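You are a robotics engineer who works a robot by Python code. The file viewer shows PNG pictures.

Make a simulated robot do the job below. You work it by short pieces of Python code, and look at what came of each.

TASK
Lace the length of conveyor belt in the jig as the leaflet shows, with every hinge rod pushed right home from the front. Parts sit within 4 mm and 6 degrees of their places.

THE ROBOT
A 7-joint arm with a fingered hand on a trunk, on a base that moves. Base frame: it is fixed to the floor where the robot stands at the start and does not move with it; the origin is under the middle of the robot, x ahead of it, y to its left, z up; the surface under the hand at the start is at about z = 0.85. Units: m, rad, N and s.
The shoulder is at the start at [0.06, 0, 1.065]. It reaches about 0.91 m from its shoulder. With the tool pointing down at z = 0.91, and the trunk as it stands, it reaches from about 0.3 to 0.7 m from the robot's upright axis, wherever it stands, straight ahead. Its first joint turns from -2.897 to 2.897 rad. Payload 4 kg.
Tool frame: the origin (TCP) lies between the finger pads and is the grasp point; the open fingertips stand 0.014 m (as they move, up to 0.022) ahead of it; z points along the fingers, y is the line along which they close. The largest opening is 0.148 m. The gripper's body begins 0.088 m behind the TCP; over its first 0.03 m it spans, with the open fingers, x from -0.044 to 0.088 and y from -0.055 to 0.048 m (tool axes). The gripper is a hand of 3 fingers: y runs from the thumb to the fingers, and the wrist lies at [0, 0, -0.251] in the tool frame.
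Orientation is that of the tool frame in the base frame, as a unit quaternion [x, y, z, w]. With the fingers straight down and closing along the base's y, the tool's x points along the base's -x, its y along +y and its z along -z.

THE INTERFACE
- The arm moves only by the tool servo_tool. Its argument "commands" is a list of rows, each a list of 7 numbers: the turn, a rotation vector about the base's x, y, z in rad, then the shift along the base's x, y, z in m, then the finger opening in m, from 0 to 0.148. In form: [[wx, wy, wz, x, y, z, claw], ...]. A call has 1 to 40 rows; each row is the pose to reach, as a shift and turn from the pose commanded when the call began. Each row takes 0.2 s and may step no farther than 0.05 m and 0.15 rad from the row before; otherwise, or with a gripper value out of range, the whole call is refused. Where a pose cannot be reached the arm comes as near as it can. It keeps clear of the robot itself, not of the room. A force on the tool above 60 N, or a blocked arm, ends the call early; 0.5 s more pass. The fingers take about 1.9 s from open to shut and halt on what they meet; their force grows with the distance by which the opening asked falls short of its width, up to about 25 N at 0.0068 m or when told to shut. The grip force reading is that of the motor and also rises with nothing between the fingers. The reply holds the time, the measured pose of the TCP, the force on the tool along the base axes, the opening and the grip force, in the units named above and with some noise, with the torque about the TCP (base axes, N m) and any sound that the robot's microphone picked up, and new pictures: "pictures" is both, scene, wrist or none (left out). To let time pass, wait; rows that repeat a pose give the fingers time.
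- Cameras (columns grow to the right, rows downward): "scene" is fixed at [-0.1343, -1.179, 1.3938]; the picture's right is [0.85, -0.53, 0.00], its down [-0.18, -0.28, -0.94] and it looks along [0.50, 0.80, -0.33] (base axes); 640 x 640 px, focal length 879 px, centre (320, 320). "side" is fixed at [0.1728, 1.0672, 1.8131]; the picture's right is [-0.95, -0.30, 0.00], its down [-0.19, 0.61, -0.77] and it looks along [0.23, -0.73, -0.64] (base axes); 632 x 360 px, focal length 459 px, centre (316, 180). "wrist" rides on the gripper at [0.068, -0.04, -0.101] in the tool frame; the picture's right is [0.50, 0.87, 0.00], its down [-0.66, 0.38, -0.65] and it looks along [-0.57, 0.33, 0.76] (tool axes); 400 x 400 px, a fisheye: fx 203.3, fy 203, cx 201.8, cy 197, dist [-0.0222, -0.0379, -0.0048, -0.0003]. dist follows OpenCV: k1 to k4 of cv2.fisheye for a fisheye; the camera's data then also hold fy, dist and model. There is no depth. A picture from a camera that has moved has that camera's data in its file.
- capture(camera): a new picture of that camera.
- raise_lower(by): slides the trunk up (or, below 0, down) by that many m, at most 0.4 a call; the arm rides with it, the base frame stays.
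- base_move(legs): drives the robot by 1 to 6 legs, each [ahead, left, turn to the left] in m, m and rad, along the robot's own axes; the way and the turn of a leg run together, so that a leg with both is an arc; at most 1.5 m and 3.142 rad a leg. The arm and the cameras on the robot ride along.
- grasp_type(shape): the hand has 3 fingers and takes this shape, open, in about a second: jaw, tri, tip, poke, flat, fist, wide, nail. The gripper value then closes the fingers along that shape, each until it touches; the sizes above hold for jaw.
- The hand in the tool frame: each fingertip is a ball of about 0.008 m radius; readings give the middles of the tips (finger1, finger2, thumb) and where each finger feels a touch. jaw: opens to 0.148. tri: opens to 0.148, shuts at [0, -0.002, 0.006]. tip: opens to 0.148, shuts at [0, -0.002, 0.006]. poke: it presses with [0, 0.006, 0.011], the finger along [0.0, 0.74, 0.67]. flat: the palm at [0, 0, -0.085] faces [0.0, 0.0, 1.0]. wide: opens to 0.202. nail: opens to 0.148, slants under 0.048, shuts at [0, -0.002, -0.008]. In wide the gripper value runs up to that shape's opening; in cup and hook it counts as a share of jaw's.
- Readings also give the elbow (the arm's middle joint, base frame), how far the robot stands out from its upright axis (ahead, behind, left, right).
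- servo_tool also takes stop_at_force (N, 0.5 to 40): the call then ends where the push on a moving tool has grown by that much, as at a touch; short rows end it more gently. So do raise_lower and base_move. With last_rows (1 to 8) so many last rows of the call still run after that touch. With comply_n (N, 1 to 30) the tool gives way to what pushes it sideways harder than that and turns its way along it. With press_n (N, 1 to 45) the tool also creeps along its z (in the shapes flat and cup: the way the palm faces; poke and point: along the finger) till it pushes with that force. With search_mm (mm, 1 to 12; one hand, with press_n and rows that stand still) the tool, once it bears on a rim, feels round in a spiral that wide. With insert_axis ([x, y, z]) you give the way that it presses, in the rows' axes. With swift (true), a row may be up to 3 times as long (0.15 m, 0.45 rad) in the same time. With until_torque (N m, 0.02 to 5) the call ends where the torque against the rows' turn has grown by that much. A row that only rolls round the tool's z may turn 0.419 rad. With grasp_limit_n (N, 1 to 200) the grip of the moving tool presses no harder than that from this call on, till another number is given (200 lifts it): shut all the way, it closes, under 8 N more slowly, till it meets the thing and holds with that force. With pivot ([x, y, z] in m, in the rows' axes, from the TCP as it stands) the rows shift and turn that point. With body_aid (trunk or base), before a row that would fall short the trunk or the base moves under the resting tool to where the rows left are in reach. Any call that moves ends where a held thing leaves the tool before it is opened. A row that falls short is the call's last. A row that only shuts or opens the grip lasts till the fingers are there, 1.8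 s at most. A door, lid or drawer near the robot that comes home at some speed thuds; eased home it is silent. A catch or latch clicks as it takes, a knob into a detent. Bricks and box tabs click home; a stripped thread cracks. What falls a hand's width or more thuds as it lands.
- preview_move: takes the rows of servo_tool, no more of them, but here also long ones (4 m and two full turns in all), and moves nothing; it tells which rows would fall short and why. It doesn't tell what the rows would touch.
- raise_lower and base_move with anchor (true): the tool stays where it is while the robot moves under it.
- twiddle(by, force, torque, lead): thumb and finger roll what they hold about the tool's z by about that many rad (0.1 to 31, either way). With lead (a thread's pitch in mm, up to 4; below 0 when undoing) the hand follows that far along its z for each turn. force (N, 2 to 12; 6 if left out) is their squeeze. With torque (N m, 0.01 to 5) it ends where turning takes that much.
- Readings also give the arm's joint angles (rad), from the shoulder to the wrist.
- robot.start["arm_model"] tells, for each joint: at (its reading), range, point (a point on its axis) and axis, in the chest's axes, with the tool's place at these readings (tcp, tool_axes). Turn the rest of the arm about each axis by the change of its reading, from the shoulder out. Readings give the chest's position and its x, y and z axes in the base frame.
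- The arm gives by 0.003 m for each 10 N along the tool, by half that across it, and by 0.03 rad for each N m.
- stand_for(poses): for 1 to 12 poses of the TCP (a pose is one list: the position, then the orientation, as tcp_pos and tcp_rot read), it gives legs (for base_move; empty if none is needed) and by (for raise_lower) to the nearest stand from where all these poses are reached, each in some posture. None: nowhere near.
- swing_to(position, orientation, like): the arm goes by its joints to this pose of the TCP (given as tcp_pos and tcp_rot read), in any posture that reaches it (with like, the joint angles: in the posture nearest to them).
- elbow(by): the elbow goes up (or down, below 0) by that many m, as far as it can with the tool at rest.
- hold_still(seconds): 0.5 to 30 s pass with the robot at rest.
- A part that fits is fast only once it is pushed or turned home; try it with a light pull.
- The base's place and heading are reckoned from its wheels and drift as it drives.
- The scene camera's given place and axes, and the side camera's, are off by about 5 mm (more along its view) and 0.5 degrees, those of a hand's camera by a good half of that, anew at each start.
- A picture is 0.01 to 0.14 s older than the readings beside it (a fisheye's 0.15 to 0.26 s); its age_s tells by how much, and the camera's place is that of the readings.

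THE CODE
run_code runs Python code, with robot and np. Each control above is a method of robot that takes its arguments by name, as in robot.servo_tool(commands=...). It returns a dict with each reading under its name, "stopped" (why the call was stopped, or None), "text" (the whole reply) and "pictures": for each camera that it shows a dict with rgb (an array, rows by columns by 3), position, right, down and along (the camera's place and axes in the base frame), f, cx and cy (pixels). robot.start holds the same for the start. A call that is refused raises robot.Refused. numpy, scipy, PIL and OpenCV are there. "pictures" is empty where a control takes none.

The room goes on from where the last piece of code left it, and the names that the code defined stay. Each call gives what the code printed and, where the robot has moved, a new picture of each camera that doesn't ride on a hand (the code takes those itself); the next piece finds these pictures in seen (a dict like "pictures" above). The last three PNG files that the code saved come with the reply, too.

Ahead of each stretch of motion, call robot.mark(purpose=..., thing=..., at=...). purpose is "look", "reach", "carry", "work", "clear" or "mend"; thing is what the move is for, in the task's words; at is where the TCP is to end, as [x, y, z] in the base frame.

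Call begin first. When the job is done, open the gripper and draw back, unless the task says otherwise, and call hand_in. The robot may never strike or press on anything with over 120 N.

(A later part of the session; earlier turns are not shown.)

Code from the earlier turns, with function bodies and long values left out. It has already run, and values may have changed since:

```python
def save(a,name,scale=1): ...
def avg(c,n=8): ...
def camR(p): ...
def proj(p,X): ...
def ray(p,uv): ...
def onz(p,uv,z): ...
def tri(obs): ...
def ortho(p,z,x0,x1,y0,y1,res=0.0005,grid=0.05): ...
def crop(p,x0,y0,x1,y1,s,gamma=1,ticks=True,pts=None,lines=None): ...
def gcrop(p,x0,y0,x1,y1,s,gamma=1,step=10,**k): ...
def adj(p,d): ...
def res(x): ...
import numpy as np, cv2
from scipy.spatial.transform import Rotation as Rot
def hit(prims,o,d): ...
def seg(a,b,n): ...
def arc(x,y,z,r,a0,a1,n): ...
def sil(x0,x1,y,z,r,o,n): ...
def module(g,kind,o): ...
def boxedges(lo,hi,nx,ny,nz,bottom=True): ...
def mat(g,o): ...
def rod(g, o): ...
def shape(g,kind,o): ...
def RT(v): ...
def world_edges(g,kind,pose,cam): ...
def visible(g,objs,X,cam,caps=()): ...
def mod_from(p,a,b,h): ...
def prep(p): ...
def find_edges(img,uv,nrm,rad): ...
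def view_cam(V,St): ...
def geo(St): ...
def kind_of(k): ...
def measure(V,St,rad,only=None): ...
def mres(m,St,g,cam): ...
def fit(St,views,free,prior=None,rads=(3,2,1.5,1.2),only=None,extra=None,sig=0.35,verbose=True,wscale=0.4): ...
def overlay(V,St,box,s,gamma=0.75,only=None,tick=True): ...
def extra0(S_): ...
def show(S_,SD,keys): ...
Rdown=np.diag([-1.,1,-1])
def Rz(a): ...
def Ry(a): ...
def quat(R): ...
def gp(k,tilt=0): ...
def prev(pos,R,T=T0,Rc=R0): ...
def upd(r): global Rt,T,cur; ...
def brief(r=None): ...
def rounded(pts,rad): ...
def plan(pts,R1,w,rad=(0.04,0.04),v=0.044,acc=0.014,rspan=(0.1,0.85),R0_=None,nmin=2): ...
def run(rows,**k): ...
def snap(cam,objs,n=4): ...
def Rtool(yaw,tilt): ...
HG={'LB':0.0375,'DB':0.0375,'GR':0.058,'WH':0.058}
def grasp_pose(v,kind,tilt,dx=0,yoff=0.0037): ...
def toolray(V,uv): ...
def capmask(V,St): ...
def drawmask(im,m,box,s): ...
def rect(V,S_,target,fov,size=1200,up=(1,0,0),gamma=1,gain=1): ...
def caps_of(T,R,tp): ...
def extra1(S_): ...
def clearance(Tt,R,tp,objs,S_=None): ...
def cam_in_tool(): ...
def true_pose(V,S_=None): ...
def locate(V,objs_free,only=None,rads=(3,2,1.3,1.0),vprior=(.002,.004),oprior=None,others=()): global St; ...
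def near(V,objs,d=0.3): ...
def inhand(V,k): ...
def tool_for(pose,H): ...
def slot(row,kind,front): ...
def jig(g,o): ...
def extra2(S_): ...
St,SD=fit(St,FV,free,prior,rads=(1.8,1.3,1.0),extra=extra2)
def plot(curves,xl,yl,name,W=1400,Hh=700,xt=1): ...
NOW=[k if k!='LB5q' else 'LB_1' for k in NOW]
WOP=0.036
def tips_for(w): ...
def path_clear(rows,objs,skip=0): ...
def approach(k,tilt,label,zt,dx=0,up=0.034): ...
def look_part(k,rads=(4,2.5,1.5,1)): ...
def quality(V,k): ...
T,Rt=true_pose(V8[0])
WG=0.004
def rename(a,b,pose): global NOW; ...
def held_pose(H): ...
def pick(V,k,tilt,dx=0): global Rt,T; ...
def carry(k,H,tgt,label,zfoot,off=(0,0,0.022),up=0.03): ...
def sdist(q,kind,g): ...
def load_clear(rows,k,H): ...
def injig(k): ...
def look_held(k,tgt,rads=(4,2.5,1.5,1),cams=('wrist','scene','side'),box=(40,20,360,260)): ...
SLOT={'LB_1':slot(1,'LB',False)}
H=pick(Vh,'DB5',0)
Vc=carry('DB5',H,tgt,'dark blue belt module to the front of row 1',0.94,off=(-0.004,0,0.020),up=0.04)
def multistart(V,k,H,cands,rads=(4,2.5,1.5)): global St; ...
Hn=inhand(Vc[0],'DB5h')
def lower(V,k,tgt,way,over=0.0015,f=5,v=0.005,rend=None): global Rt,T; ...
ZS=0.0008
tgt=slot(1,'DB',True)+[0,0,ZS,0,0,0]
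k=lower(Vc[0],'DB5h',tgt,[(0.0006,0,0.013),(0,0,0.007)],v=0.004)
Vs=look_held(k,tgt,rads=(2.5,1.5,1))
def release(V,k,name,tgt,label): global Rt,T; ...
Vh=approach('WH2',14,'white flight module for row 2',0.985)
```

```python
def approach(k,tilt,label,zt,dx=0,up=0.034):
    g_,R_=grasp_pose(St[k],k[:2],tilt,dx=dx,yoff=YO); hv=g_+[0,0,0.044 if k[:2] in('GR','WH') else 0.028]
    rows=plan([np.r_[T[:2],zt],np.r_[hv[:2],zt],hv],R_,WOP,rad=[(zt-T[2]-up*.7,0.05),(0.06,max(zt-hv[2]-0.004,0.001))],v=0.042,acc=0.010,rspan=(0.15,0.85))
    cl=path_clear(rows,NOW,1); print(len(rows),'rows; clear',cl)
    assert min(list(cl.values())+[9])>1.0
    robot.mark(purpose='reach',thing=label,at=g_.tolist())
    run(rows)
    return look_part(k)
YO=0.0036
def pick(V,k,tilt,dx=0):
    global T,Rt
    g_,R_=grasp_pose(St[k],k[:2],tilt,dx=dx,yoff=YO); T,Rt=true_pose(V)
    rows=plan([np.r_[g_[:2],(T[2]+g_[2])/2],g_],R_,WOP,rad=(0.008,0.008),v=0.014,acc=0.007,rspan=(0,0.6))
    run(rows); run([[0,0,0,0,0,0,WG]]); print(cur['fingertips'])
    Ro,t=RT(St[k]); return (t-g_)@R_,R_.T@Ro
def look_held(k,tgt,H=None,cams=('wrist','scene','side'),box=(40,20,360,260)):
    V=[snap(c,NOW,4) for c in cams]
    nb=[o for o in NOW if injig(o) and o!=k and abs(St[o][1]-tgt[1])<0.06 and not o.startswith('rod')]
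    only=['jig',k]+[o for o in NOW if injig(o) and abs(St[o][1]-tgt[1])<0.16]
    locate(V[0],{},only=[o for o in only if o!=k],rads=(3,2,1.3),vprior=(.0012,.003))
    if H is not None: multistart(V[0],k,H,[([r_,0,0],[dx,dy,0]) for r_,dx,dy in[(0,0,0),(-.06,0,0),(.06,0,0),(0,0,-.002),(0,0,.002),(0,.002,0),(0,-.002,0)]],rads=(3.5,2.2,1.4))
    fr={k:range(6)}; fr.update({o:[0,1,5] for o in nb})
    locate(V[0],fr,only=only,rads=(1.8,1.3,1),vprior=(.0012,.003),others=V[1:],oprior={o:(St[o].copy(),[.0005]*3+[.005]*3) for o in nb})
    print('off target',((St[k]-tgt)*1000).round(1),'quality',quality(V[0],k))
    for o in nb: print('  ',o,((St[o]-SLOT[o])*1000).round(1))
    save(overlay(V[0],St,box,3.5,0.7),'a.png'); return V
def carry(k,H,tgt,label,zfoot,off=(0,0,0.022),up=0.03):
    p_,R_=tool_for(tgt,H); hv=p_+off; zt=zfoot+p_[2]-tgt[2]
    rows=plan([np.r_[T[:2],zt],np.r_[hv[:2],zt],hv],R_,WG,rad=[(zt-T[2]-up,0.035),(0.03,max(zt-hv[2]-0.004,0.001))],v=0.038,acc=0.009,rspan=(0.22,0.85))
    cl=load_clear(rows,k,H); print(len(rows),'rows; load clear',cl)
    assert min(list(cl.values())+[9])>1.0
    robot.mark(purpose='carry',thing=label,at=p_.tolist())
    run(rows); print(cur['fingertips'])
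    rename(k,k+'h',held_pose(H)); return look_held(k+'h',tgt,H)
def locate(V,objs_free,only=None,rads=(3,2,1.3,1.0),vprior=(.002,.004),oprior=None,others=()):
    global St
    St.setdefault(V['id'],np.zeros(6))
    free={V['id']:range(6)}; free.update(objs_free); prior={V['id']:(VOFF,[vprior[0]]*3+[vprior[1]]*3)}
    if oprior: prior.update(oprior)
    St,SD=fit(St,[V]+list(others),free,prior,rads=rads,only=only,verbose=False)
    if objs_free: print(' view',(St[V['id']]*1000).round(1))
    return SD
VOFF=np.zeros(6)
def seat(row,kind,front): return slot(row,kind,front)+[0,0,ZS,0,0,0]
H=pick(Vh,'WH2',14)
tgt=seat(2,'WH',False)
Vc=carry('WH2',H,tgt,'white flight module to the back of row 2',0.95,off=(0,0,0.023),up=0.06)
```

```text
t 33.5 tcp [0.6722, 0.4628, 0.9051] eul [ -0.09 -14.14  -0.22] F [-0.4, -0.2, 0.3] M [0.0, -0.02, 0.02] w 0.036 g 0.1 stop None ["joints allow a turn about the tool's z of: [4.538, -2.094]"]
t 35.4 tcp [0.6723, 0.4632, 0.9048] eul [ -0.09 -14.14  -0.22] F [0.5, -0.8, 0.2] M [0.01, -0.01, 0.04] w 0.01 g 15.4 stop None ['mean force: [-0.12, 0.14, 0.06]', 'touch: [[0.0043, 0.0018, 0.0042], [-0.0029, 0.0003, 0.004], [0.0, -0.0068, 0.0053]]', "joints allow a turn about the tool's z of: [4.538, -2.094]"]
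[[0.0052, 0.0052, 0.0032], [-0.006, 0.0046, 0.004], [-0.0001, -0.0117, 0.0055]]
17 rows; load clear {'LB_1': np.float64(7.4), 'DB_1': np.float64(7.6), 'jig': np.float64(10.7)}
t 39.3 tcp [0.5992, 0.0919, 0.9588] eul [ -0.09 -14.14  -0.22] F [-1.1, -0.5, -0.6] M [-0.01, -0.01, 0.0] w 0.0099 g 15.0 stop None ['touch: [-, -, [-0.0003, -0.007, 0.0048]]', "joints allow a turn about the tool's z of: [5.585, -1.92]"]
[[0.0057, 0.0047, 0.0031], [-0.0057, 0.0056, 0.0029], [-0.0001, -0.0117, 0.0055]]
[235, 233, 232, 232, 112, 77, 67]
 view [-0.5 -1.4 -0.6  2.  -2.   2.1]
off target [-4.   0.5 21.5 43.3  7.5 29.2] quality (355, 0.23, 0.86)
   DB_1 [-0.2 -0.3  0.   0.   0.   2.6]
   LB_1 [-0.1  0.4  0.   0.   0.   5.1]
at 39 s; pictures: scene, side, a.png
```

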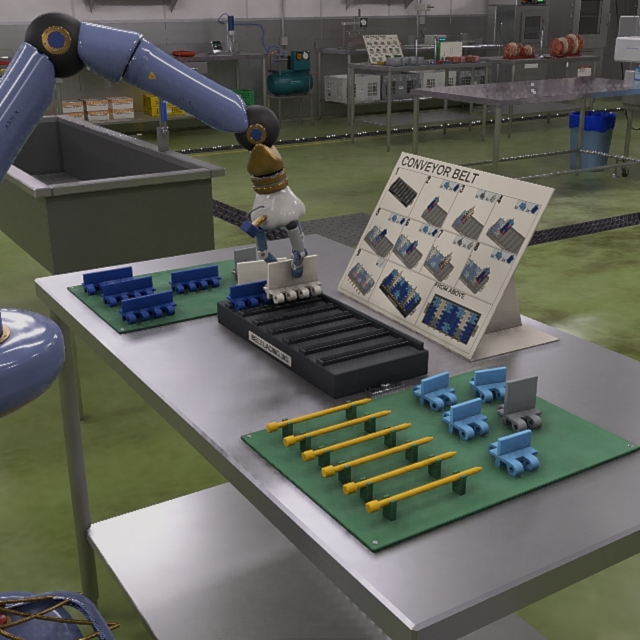

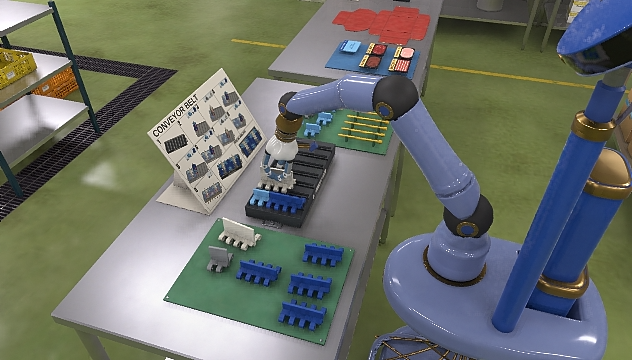

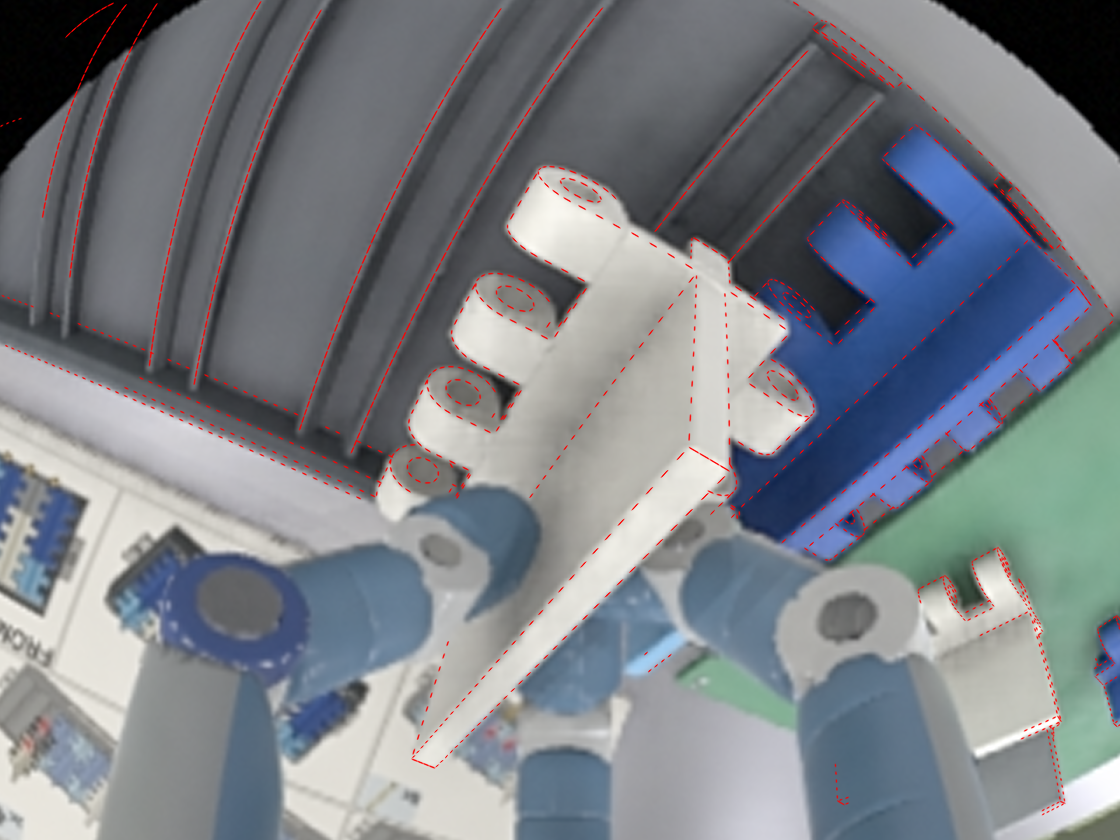

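```python
def align(V,k,tgt,off,v=0.004):
    global T,Rt
    H=inhand(V,k); p_,R_=tool_for(tgt,H); T,Rt=true_pose(V)
    print('in hand',H[0],Rot.from_matrix(H[1]@Rdown).as_euler('xyz',degrees=True).round(1),'shift',((p_+off-T)*1000).round(1))
    rows=plan([p_+off],R_,WG,v=v,acc=v,rspan=(0,1)); run(rows)
    n=k+'a'; rename(k,n,held_pose(H)); return n,H
k,H=align(Vc[0],'WH2h',tgt,np.array([0,0,0.0182]))
Vc=look_held(k,tgt,H)
```

```text
in hand [ 0.0122 -0.003   0.0468] [-2.9 14.6 -1.8] shift [ 3.8  1.6 -3.5]
t 40.3 tcp [0.6036, 0.0923, 0.9546] eul [ -2.64 -14.61  -1.05] F [-0.7, 0.3, -1.2] M [-0.02, 0.01, 0.02] w 0.0099 g 15.3 stop None ['touch: [-, -, [-0.0008, -0.0068, 0.0045]]', "joints allow a turn about the tool's z of: [5.585, -1.92]"]
[233, 233, 233, 233, 233, 233, 233]
 view [-0.7 -0.  -0.8  6.8  3.1  1.2]
off target [ 0.6 -0.9 17.5  1.4  0.7  4.7] quality (355, 0.27, 0.81)
   DB_1 [-0.2 -0.4  0.   0.   0.   2.8]
   LB_1 [-0.   0.3  0.   0.   0.   4.6]
at 40 s; pictures: scene, side, a.png
```

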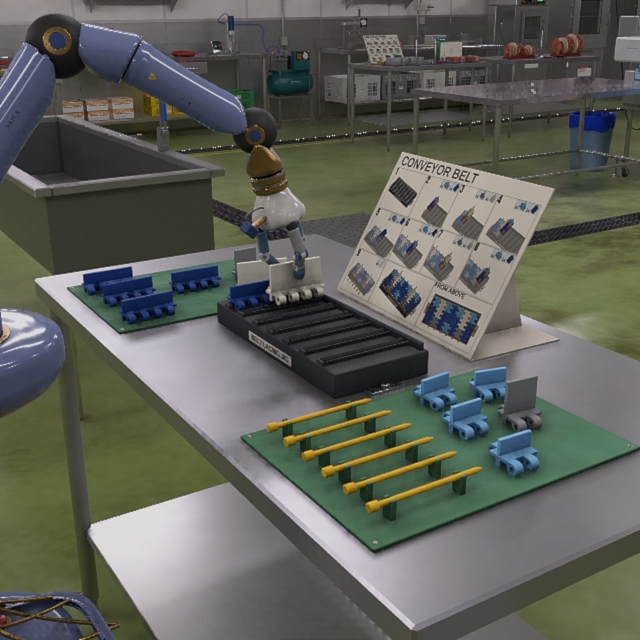

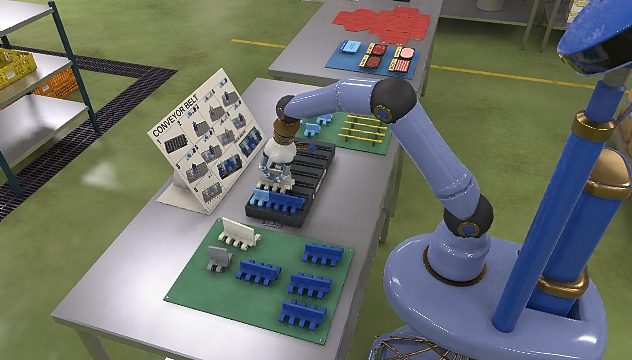

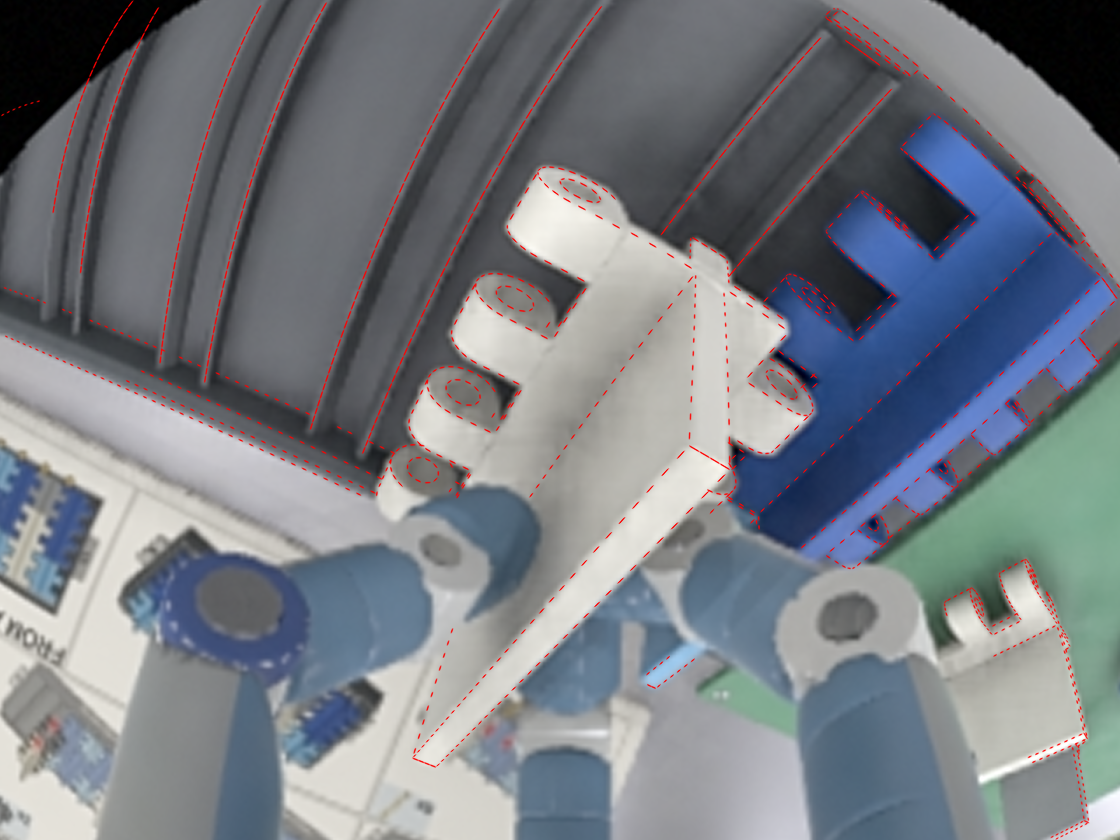

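```python
def lower(V,k,tgt,way,over=0.001,f=4,v=0.0035,dx=0):
    """way: offsets (x,y,z) from the seat, passed in turn; each is the end of a row"""
    global T,Rt
    H=inhand(V,k); p_,R_=tool_for(tgt+[dx,0,0,0,0,0],H); T,Rt=true_pose(V)
    rv=Rot.from_matrix(R_@Rt.T).as_rotvec()
    print('in hand',H[0],'shift',((p_-T)*1000).round(1),'turn',rv)
    pts=[T]+[p_+np.array(w) for w in way]+[p_-[0,0,over]]; rows=[]
    for j,(a,b) in enumerate(zip(pts,pts[1:])):
        n=max(1,int(np.ceil(np.linalg.norm(b-a)/v)))
        for i in range(1,n+1): rows.append(list(rv*(i/n if j==0 else 1))+list(a+(b-a)*i/n-T)+[WG])
    r=run(rows,stop_at_force=f); print(len(rows),'rows; left',((p_-T)*1000).round(1))
    n=k+'x'; rename(k,n,held_pose(H)); return n,H
k,H=lower(Vc[0],k,tgt,[(0,0,0.017)],dx=-0.00015)
Vs=look_held(k,tgt,H)
```

```text
in hand [ 0.012  -0.0031  0.0472] shift [ -0.8   1.  -17.5] turn [-0.0014 -0.0007 -0.0047]
t 42.2 tcp [0.6043, 0.0929, 0.9366] eul [ -2.58 -14.64  -1.52] F [0.3, -0.5, 0.7] M [0.02, 0.0, 0.0] w 0.01 g 15.4 stop None ['touch: [-, -, [-0.0001, -0.0069, 0.0047]]', "joints allow a turn about the tool's z of: [5.585, -1.92]"]
7 rows; left [-1.7 -0.5 -0. ]
[209, 209, 209, 209, 208, 208, 208]
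 view [-0.1 -0.4 -0.5  2.2 -2.   2.2]
off target [ 0.2  0.4 -0.  -1.8 -0.2  1.1] quality (336, 0.24, 0.81)
   DB_1 [-0.2 -0.2  0.   0.   0.   2.8]
   LB_1 [-0.1  0.4  0.   0.   0.   4.7]
at 42 s; pictures: scene, side, a.png
```

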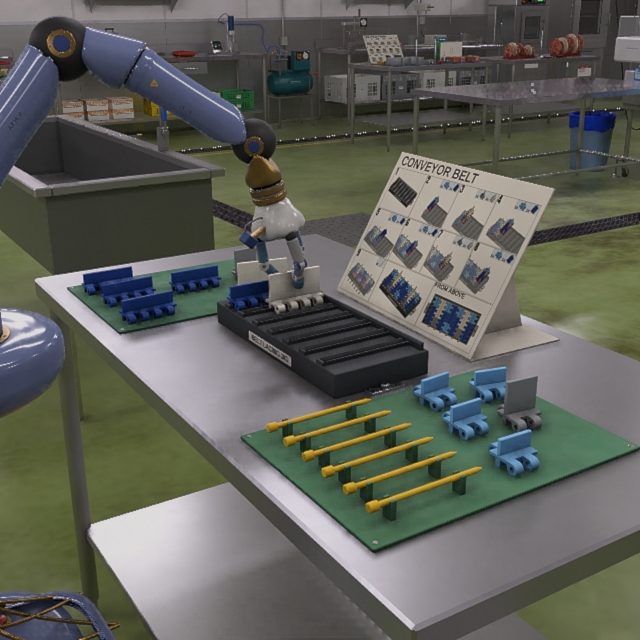

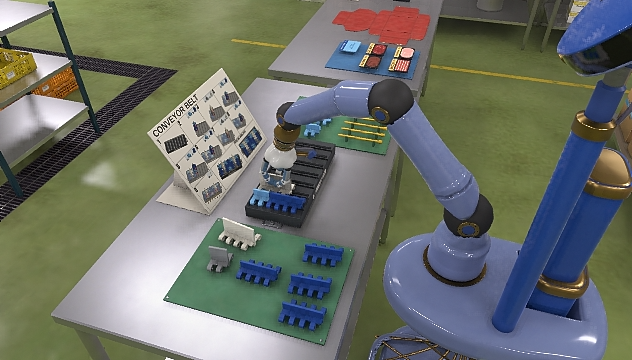

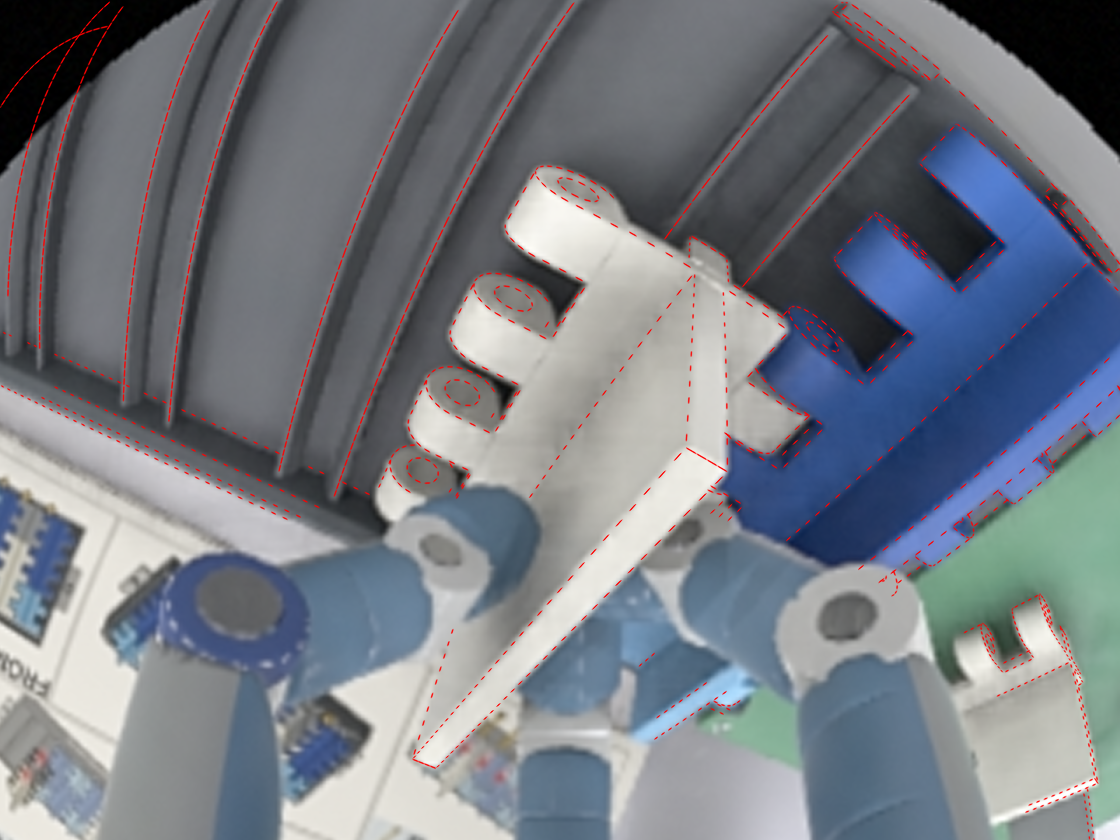

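```python
release(Vs[0],k,'WH_2',tgt,'white flight module in row 2')
Vh=approach('GR1',8,'grey flight module for row 2',0.995,up=0.055)
```

```text
t 43.7 tcp [0.6042, 0.0931, 0.9361] eul [ -2.58 -14.64  -1.52] F [-0.7, -0.4, -0.1] M [-0.04, 0.02, 0.03] w 0.0358 g 0.1 stop None ['mean force: [0.14, 0.07, 0.39]', "joints allow a turn about the tool's z of: [5.585, -1.92]"]
13 rows; clear {'WH_2': 5.7, 'GR1': 13.8}
t 46.7 tcp [0.6523, 0.3781, 0.9459] eul [-0.19 -7.8   4.49] F [0.6, 0.6, -0.3] M [0.01, -0.03, 0.01] w 0.0366 g 0.1 stop None ["joints allow a turn about the tool's z of: [4.887, -1.92]"]
 view [-0.8 -0.8  0.1  2.6 -0.6 -0.8]
moved [ 0.3274 -0.0204 -4.6682] quality (280, 0.25, 0.8)
at 47 s; pictures: scene, side, a.png
```

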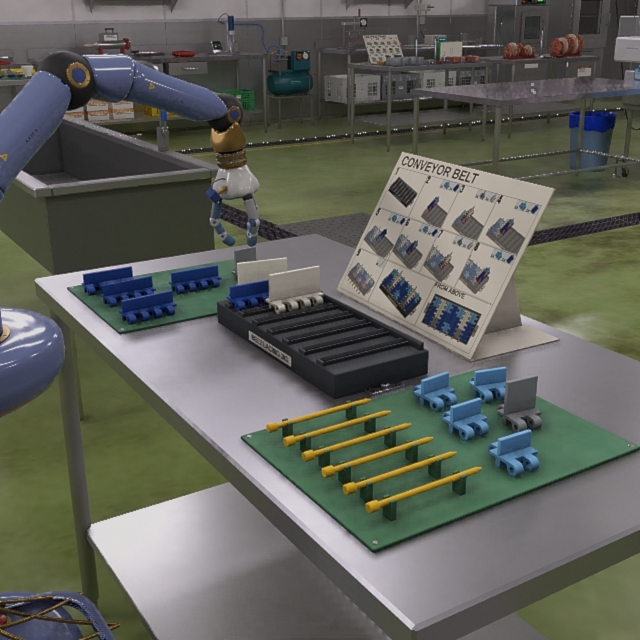

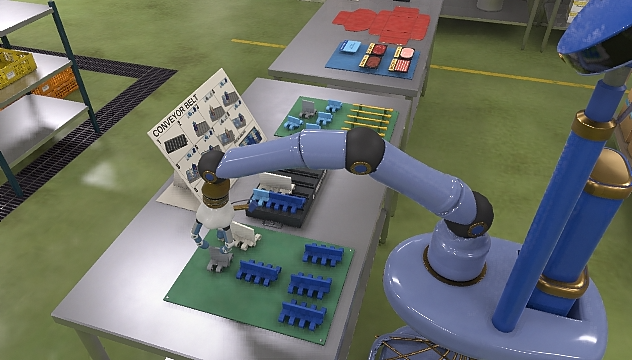

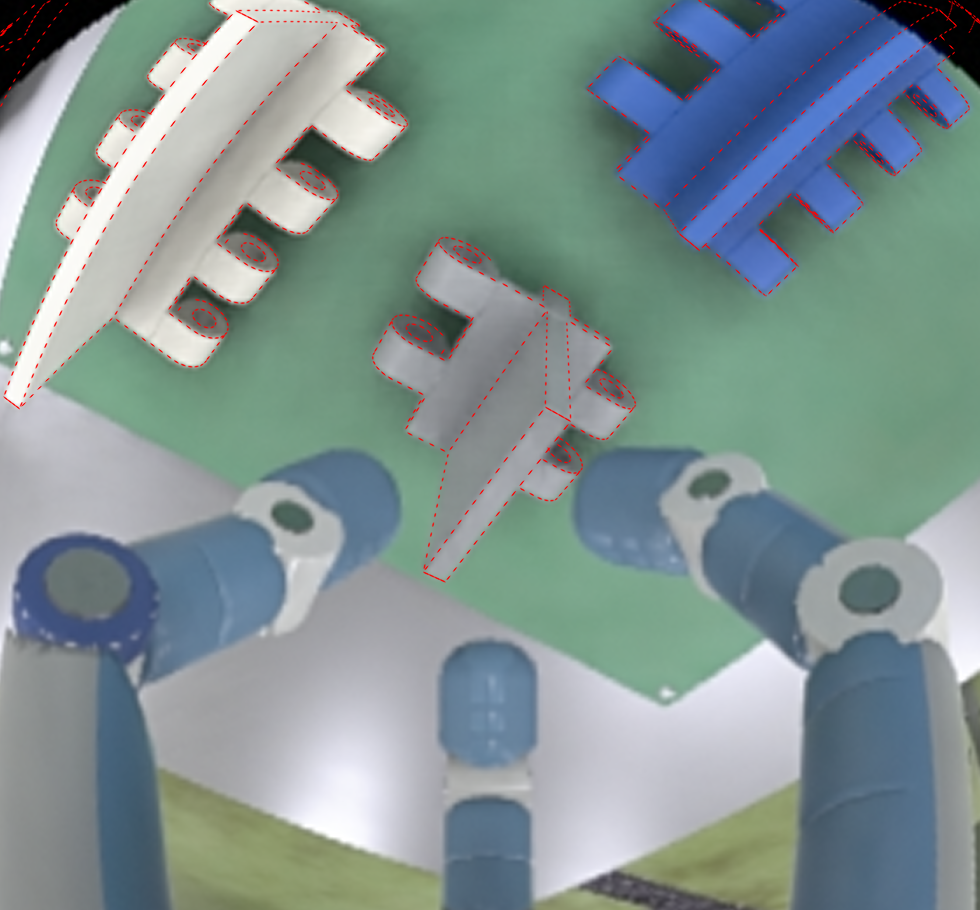

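```python
def pick(V,k,tilt,dx=0):
    global T,Rt
    g_,R_=grasp_pose(St[k],k[:2],tilt,dx=dx,yoff=YO); T,Rt=true_pose(V)
    rows=plan([np.r_[g_[:2],(T[2]+g_[2])/2],g_],R_,WOP,rad=(0.008,0.008),v=0.014,acc=0.007,rspan=(0,0.6))
    run(rows); run([[0,0,0,0,0,0,WG]]); print(cur['fingertips'],'read-goal',((T+VOFF[:3]-g_)*1000).round(1))
    assert cur['grasp_force']>6 and cur['gripper_width']>0.0045
    T,Rt=g_,R_
    Ro,t=RT(St[k]); return (t-g_)@R_,R_.T@Ro
H=pick(Vh,'GR1',8)
tgt=seat(2,'GR',True)
Vc=carry('GR1',H,tgt,'grey flight module to the front of row 2',0.968,off=(-0.006,0,0.0215),up=0.068)
```

```text
t 48.0 tcp [0.6514, 0.3792, 0.903] eul [-0.19 -7.8   4.49] F [0.2, 0.3, -0.3] M [-0.02, 0.01, 0.04] w 0.0366 g 0.1 stop None ["joints allow a turn about the tool's z of: [4.887, -2.094]"]
t 49.9 tcp [0.6517, 0.3795, 0.9026] eul [-0.2  -7.8   4.61] F [0.5, -0.4, 0.6] M [-0.01, -0.04, -0.03] w 0.0109 g 15.4 stop None ['mean force: [-0.17, 0.1, 0.05]', 'touch: [[0.004, 0.0012, 0.0043], [-0.0037, 0.002, 0.0038], [0.0006, -0.0074, 0.0039]]', "joints allow a turn about the tool's z of: [4.887, -2.094]"]
[[0.0064, 0.0052, 0.0041], [-0.0057, 0.0052, 0.0027], [0.0002, -0.0116, 0.0053]] read-goal [-0.6  0.9  0.9]
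17 rows; load clear {'WH_2': np.float64(5.5), 'DB_1': np.float64(5.9)}
t 53.8 tcp [0.5196, 0.092, 0.9595] eul [-0.25 -7.91  0.36] F [0.2, -0.3, 0.2] M [0.0, -0.01, 0.02] w 0.0099 g 15.3 stop None ['touch: [[0.0055, -0.0005, 0.0055], [-0.0045, -0.0013, 0.0053], [-0.0004, -0.0071, 0.005]]', "joints allow a turn about the tool's z of: [5.76, -1.047]"]
[[0.0063, 0.0035, 0.0043], [-0.0059, 0.0043, 0.005], [0.0007, -0.0136, 0.0044]]
[140, 139, 88, 78, 51, 48, 43]
 view [ 0.1 -0.2 -0.5  1.8 -4.9  1.7]
off target [-5.   0.4 24.2 24.7 -0.1 27.6] quality (208, 0.19, 0.83)
   DB_1 [-0.4 -0.2  0.   0.   0.  -0.3]
   LB_1 [-0.1  0.3  0.   0.   0.   4.4]
   WH_2 [0.1 0.5 0.  0.  0.  1.6]
at 54 s; pictures: scene, side, a.png
```

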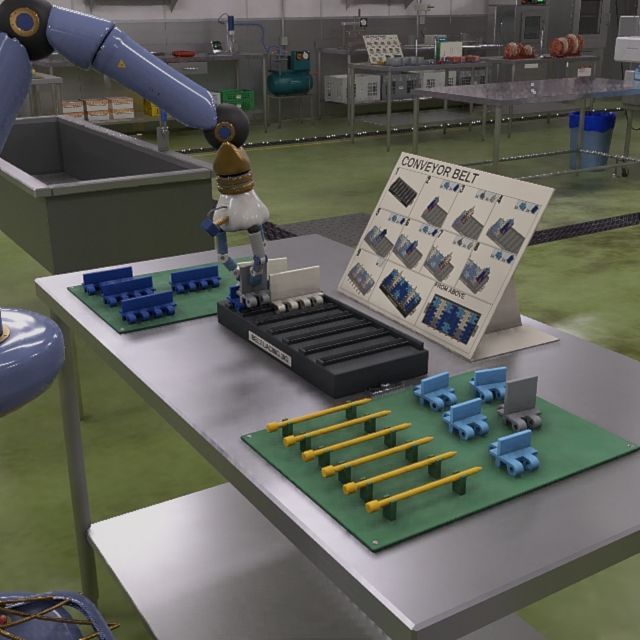

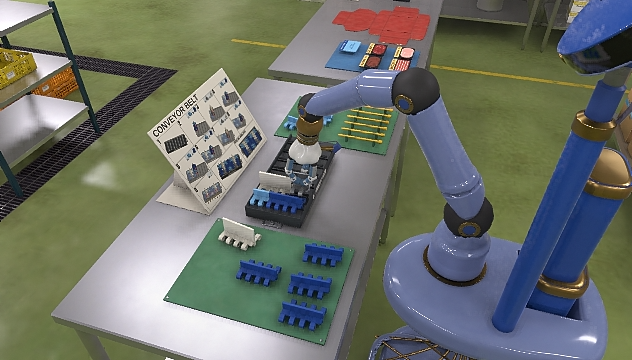

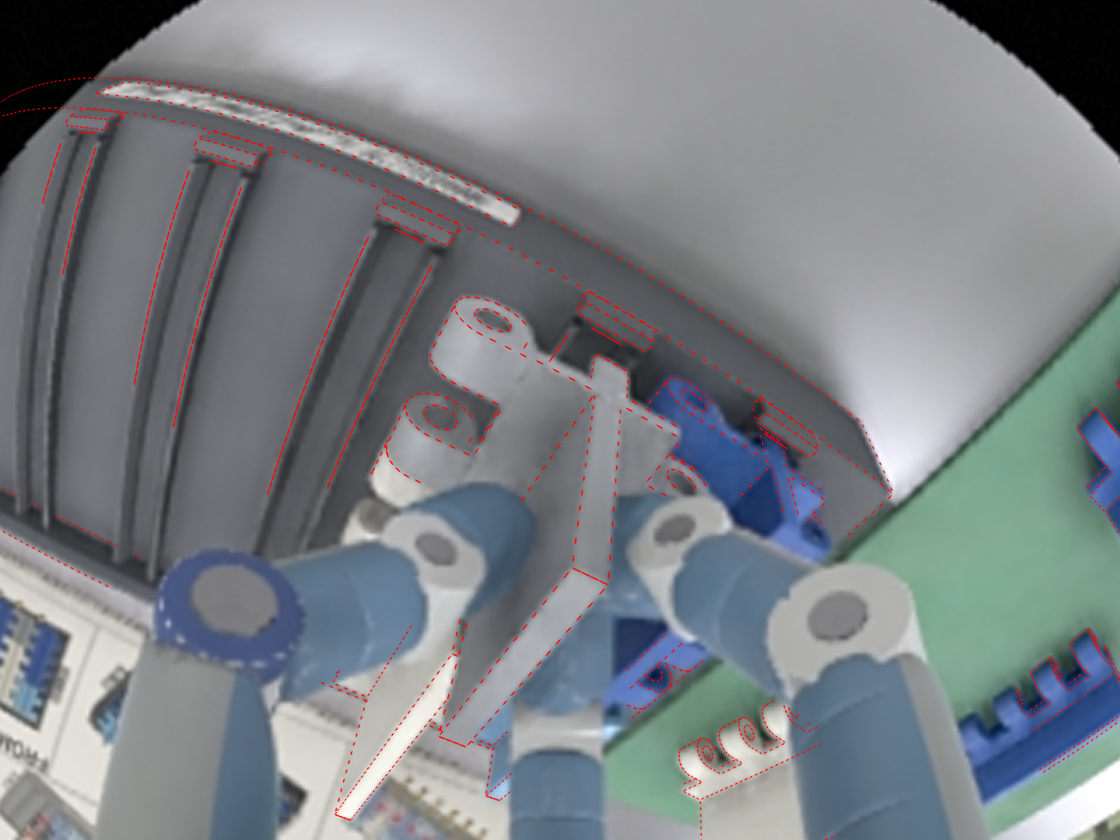

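```python
def mesh_dx(k,tgt):
    """mean x offset of the previous row's modules that this one meshes with"""
    L=lambda o:0.0254 if o[:2] in('LB','GR') else 0.0508
    w=[(min(St[o][0]+L(o),tgt[0]+L(k))-max(St[o][0]-L(o),tgt[0]-L(k)),St[o][0]-SLOT[o][0]) for o in NOW if injig(o) and o!=k and 0.03<St[o][1]-tgt[1]<0.07]
    w=[a for a in w if a[0]>0.01]
    return float(np.clip(np.mean([a[1] for a in w]),-0.0006,0.0004)) if w else 0.0
def place(Vc,k,tgt,xa=0.0):
    dx=mesh_dx(k,tgt); e=St[k]-tgt; V=Vc
    if np.hypot(e[0]-dx,e[1]*0.6)>0.0015 or np.abs(e[3:]).max()>0.02:
        k,H=align(Vc[0],k,tgt,np.array([dx+xa,0,0.0182])); V=look_held(k,tgt,H); dx=mesh_dx(k,tgt); e=St[k]-tgt
        q=quality(V[0],k); assert q[2]>0.65 and np.hypot(e[0],e[1])<0.0025, 'look first'
    z0=min(0.017,e[2]) 
    k,H=lower(V[0],k,tgt,[(0,0,z0)],dx=dx)
    V=look_held(k,tgt,H); return V,k
Vs,k=place(Vc,'GR1h',tgt,xa=-0.0004)
```

```text
in hand [ 0.0044 -0.0048  0.0465] [-1.7  8.2 -1.2] shift [ 4.4  0.8 -6.1]
t 54.9 tcp [0.5244, 0.0942, 0.9532] eul [-1.28 -8.39 -1.28] F [-0.4, -0.2, -0.6] M [0.0, -0.02, -0.03] w 0.0106 g 14.8 stop None ['touch: [[0.0049, -0.0009, 0.0048], [-0.005, -0.0011, 0.0048], [0.0, -0.0081, 0.0051]]', "joints allow a turn about the tool's z of: [5.76, -2.094]"]
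[147, 147, 147, 147, 147, 147, 146]
 view [-0.1 -1.4  0.1  1.9 -4.6 -0.9]
off target [ -0.8  -1.   17.4  -3.5  -5.8 -11.9] quality (212, 0.21, 0.88)
   DB_1 [-0.3 -0.2  0.   0.   0.  -0.5]
   LB_1 [-0.1  0.4  0.   0.   0.   4.6]
   WH_2 [0.1 0.5 0.  0.  0.  1.1]
in hand [ 0.0041 -0.005   0.0467] shift [  0.7   0.8 -17.4] turn [0.0035 0.0058 0.0119]
t 56.7 tcp [0.5264, 0.0954, 0.9336] eul [-1.11 -7.92 -0.61] F [0.0, 0.2, 0.9] M [-0.01, -0.02, 0.01] w 0.0106 g 14.7 stop None ['touch: [[0.0047, -0.0002, 0.0049], [-0.0044, -0.0009, 0.0043], [0.0002, -0.0086, 0.0051]]', "joints allow a turn about the tool's z of: [5.76, -1.92]"]
7 rows; left [-2.5 -2.1  1.1]
[128, 128, 128, 128, 127, 127, 127]
 view [-0.   0.5 -2.2  2.9 -1.6  0.9]
off target [ 0.5  0.2  0.1  2.4 -3.  -0.5] quality (188, 0.22, 0.89)
   DB_1 [-0.3 -0.3  0.   0.   0.  -1.1]
   LB_1 [-0.   0.4  0.   0.   0.   5.3]
   WH_2 [-0.   0.3  0.   0.   0.   2.1]
at 57 s; pictures: scene, side, a.png
```

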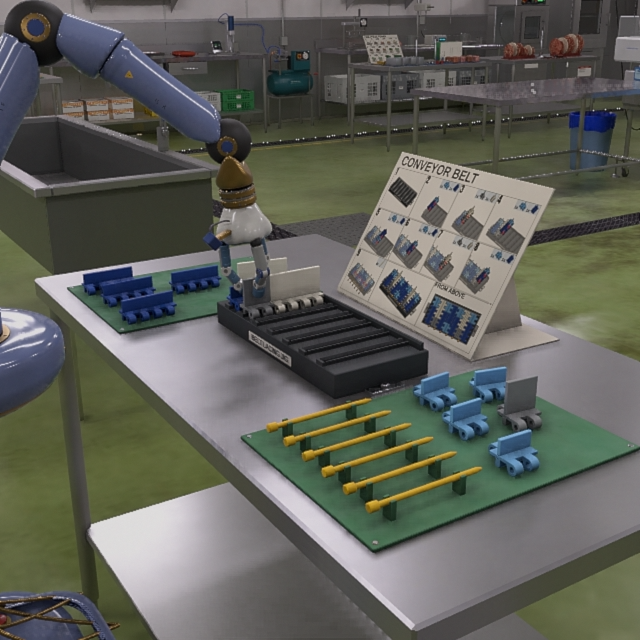

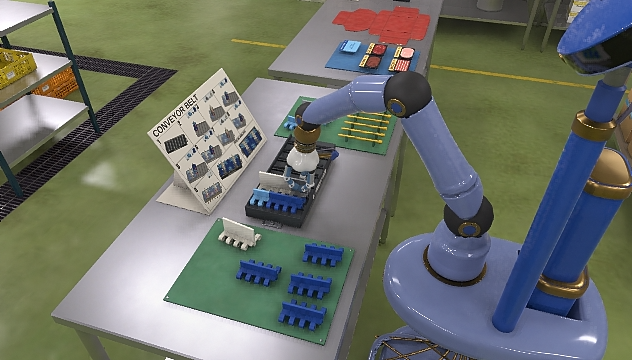

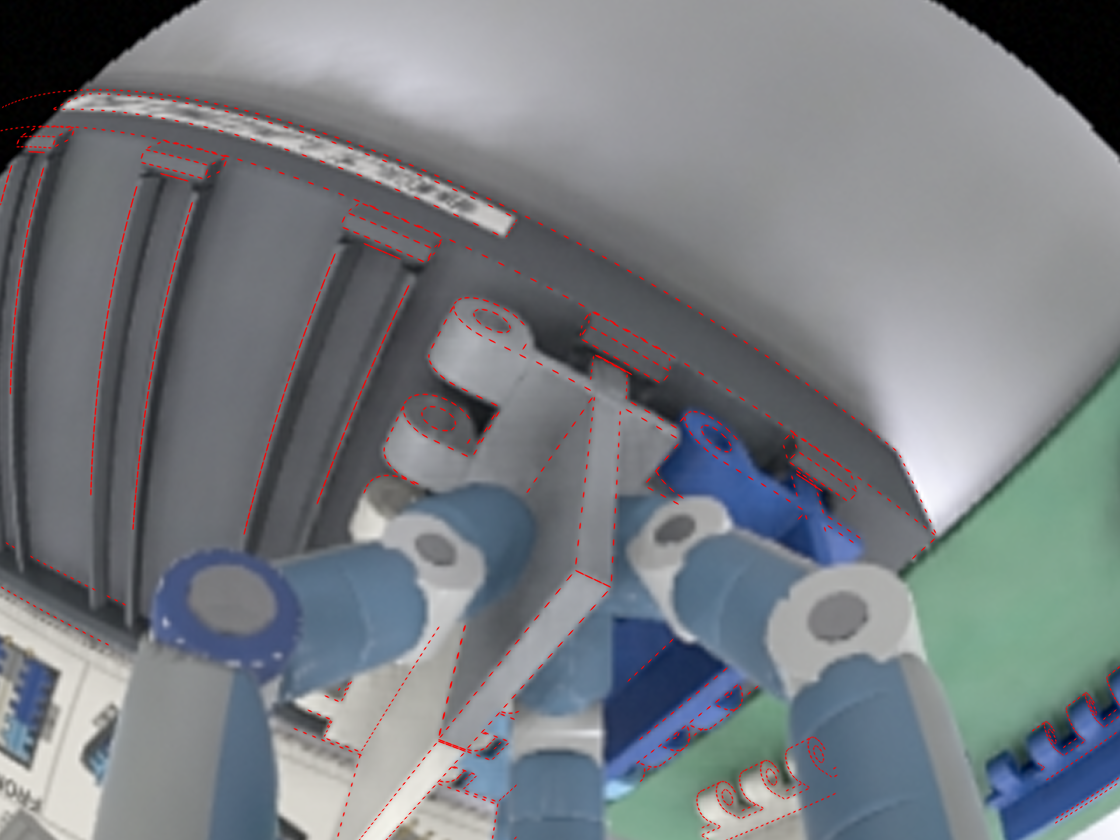

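```python
release(Vs[0],k,'GR_2',tgt,'grey flight module in row 2')
Vh=approach('DB4',0,'dark blue belt module for row 3',0.995,up=0.055)
```

```text
t 58.1 tcp [0.5242, 0.0949, 0.9355] eul [-1.11 -7.92 -0.61] F [0.1, -0.2, 0.8] M [0.01, 0.0, 0.01] w 0.0365 g 0.1 stop None ['mean force: [0.04, -0.09, 0.82]', "joints allow a turn about the tool's z of: [5.76, -1.92]"]
14 rows; clear {'WH_2': 6.6, 'GR_2': 6.1}
t 61.3 tcp [0.5413, 0.3825, 0.9218] eul [-0.57  0.57 -0.23] F [0.4, -0.2, -0.8] M [-0.01, -0.02, 0.05] w 0.0371 g 0.0 stop None ["joints allow a turn about the tool's z of: [5.061, -2.443]"]
 view [ 0.  -1.1  1.2  1.  -1.3 -1.9]
moved [-0.0134 -0.1238 -0.4786] quality (402, 0.26, 0.8)
at 61 s; pictures: scene, side, a.png
```

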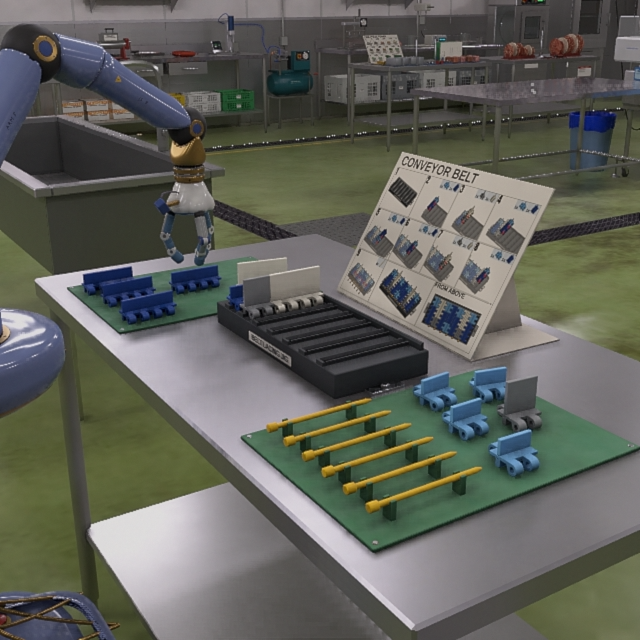

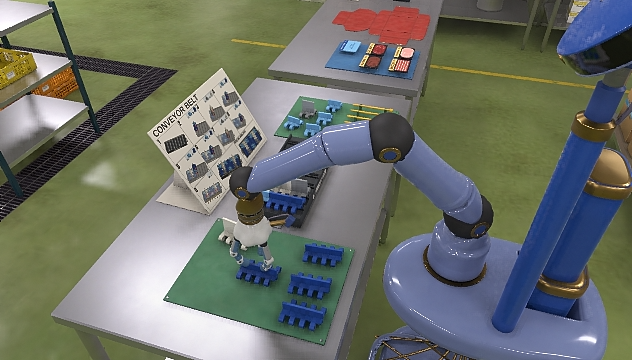

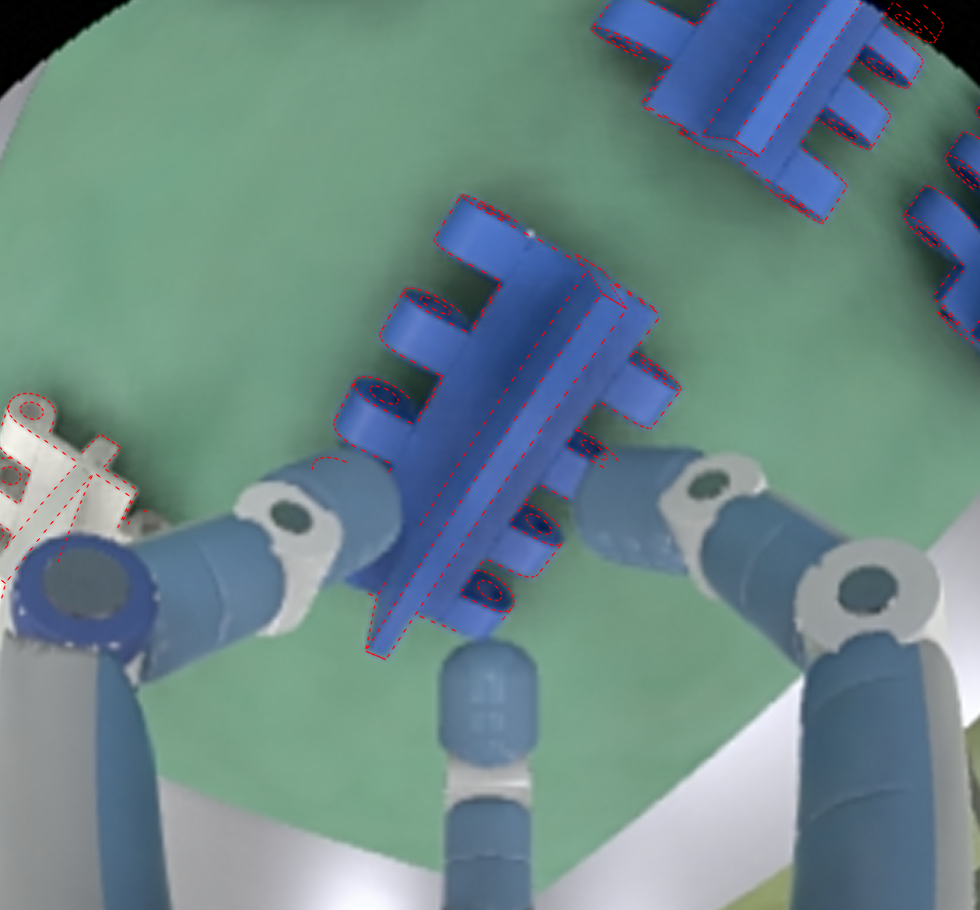

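```python
H=pick(Vh,'DB4',0)
tgt=seat(3,'DB',True)
Vc=carry('DB4',H,tgt,'dark blue belt module to the front of row 3',0.968,off=(0,0,0.0205),up=0.05)
assert quality(Vc[0],'DB4h')[2]>0.7
Vs,k=place(Vc,'DB4h',tgt)
```

```text
t 62.8 tcp [0.5416, 0.3821, 0.8917] eul [-0.23 -0.23 -0.23] F [0.4, -0.3, -0.6] M [0.01, -0.01, 0.01] w 0.0371 g 0.1 stop None ["joints allow a turn about the tool's z of: [5.061, -2.443]"]
t 64.5 tcp [0.5411, 0.3837, 0.891] eul [-0.23 -0.23 -0.23] F [-0.2, -0.4, -1.3] M [-0.01, 0.02, 0.01] w 0.0098 g 14.8 stop None ['mean force: [-0.32, -0.02, -0.02]', 'touch: [[0.0034, 0.0009, 0.0036], [-0.0043, 0.0023, 0.0033], [0.001, -0.0059, 0.0053]]', "joints allow a turn about the tool's z of: [5.061, -2.443]"]
[[0.0064, 0.0053, 0.004], [-0.0058, 0.0055, 0.003], [-0.0007, -0.0114, 0.0044]] read-goal [ 0.  2. -2.]
17 rows; load clear {'WH_2': np.float64(5.0), 'GR_2': np.float64(5.1)}
t 68.4 tcp [0.5523, 0.0419, 0.9469] eul [-0.23 -0.23 -0.23] F [-0.7, 0.2, -0.5] M [0.02, -0.02, -0.01] w 0.0098 g 15.0 stop None ['touch: [[0.0054, -0.0011, 0.0049], [-0.0047, 0.0, 0.0049], [-0.0003, -0.0072, 0.0052]]', "joints allow a turn about the tool's z of: [5.585, -1.745]"]
[[0.0062, 0.0036, 0.0044], [-0.0069, 0.004, 0.0037], [0.0001, -0.0114, 0.0048]]
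[176, 176, 176, 175, 96, 93, 74]
 view [-0.5  0.5 -0.9  2.9 -3.4  1.2]
off target [ 0.5 -0.  21.6 26.1 23.6 14.8] quality (288, 0.23, 0.83)
   WH_2 [0.1 0.6 0.  0.  0.  1.5]
   GR_2 [ 0.7 -0.1  0.   0.   0.   1.2]
in hand [ 0.0005 -0.0049  0.0352] [-1.5  1.7 -1. ] shift [-0.8  0.9 -3.5]
t 69.3 tcp [0.5514, 0.0423, 0.942] eul [-1.36 -1.5  -1.13] F [0.4, -0.2, 0.2] M [0.0, -0.02, 0.0] w 0.0105 g 15.1 stop None ['touch: [[0.0056, -0.0011, 0.0048], [-0.0048, -0.0009, 0.0043], [0.0005, -0.0082, 0.0048]]', "joints allow a turn about the tool's z of: [5.585, -1.745]"]
[185, 184, 184, 184, 184, 183, 183]
 view [-0.2  0.2 -0.7  1.5 -3.9  0.8]
off target [  0.5  -0.3  18.8  -5.9  -1.8 -11.8] quality (289, 0.22, 0.84)
   WH_2 [0.  0.6 0.  0.  0.  0.8]
   GR_2 [ 0.4 -0.1  0.   0.   0.   3.7]
in hand [ 0.0004 -0.0054  0.035 ] shift [ -0.2   0.  -18.8] turn [0.0059 0.0018 0.0118]
t 71.1 tcp [0.5507, 0.0426, 0.9247] eul [-1.49 -1.38 -0.1 ] F [-1.2, 0.8, 1.1] M [0.04, 0.01, -0.01] w 0.0106 g 15.3 stop None ['touch: [[0.005, -0.0015, 0.0064], [-0.0056, -0.0014, 0.0044], [0.0, -0.008, 0.005]]', "joints allow a turn about the tool's z of: [5.585, -1.745]"]
7 rows; left [ 1.  -0.  -1.8]
[163, 163, 163, 162, 162, 162, 162]
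 view [-0.1  0.2  0.3  2.4 -5.9 -0.1]
off target [ 0.1 -0.4  0.5  8.9 -5.8 -0.5] quality (266, 0.27, 0.83)
   WH_2 [ 0.   0.5  0.   0.   0.  -1.1]
   GR_2 [ 0.4 -0.1  0.   0.   0.   3.9]
at 71 s; pictures: scene, side, a.png
```

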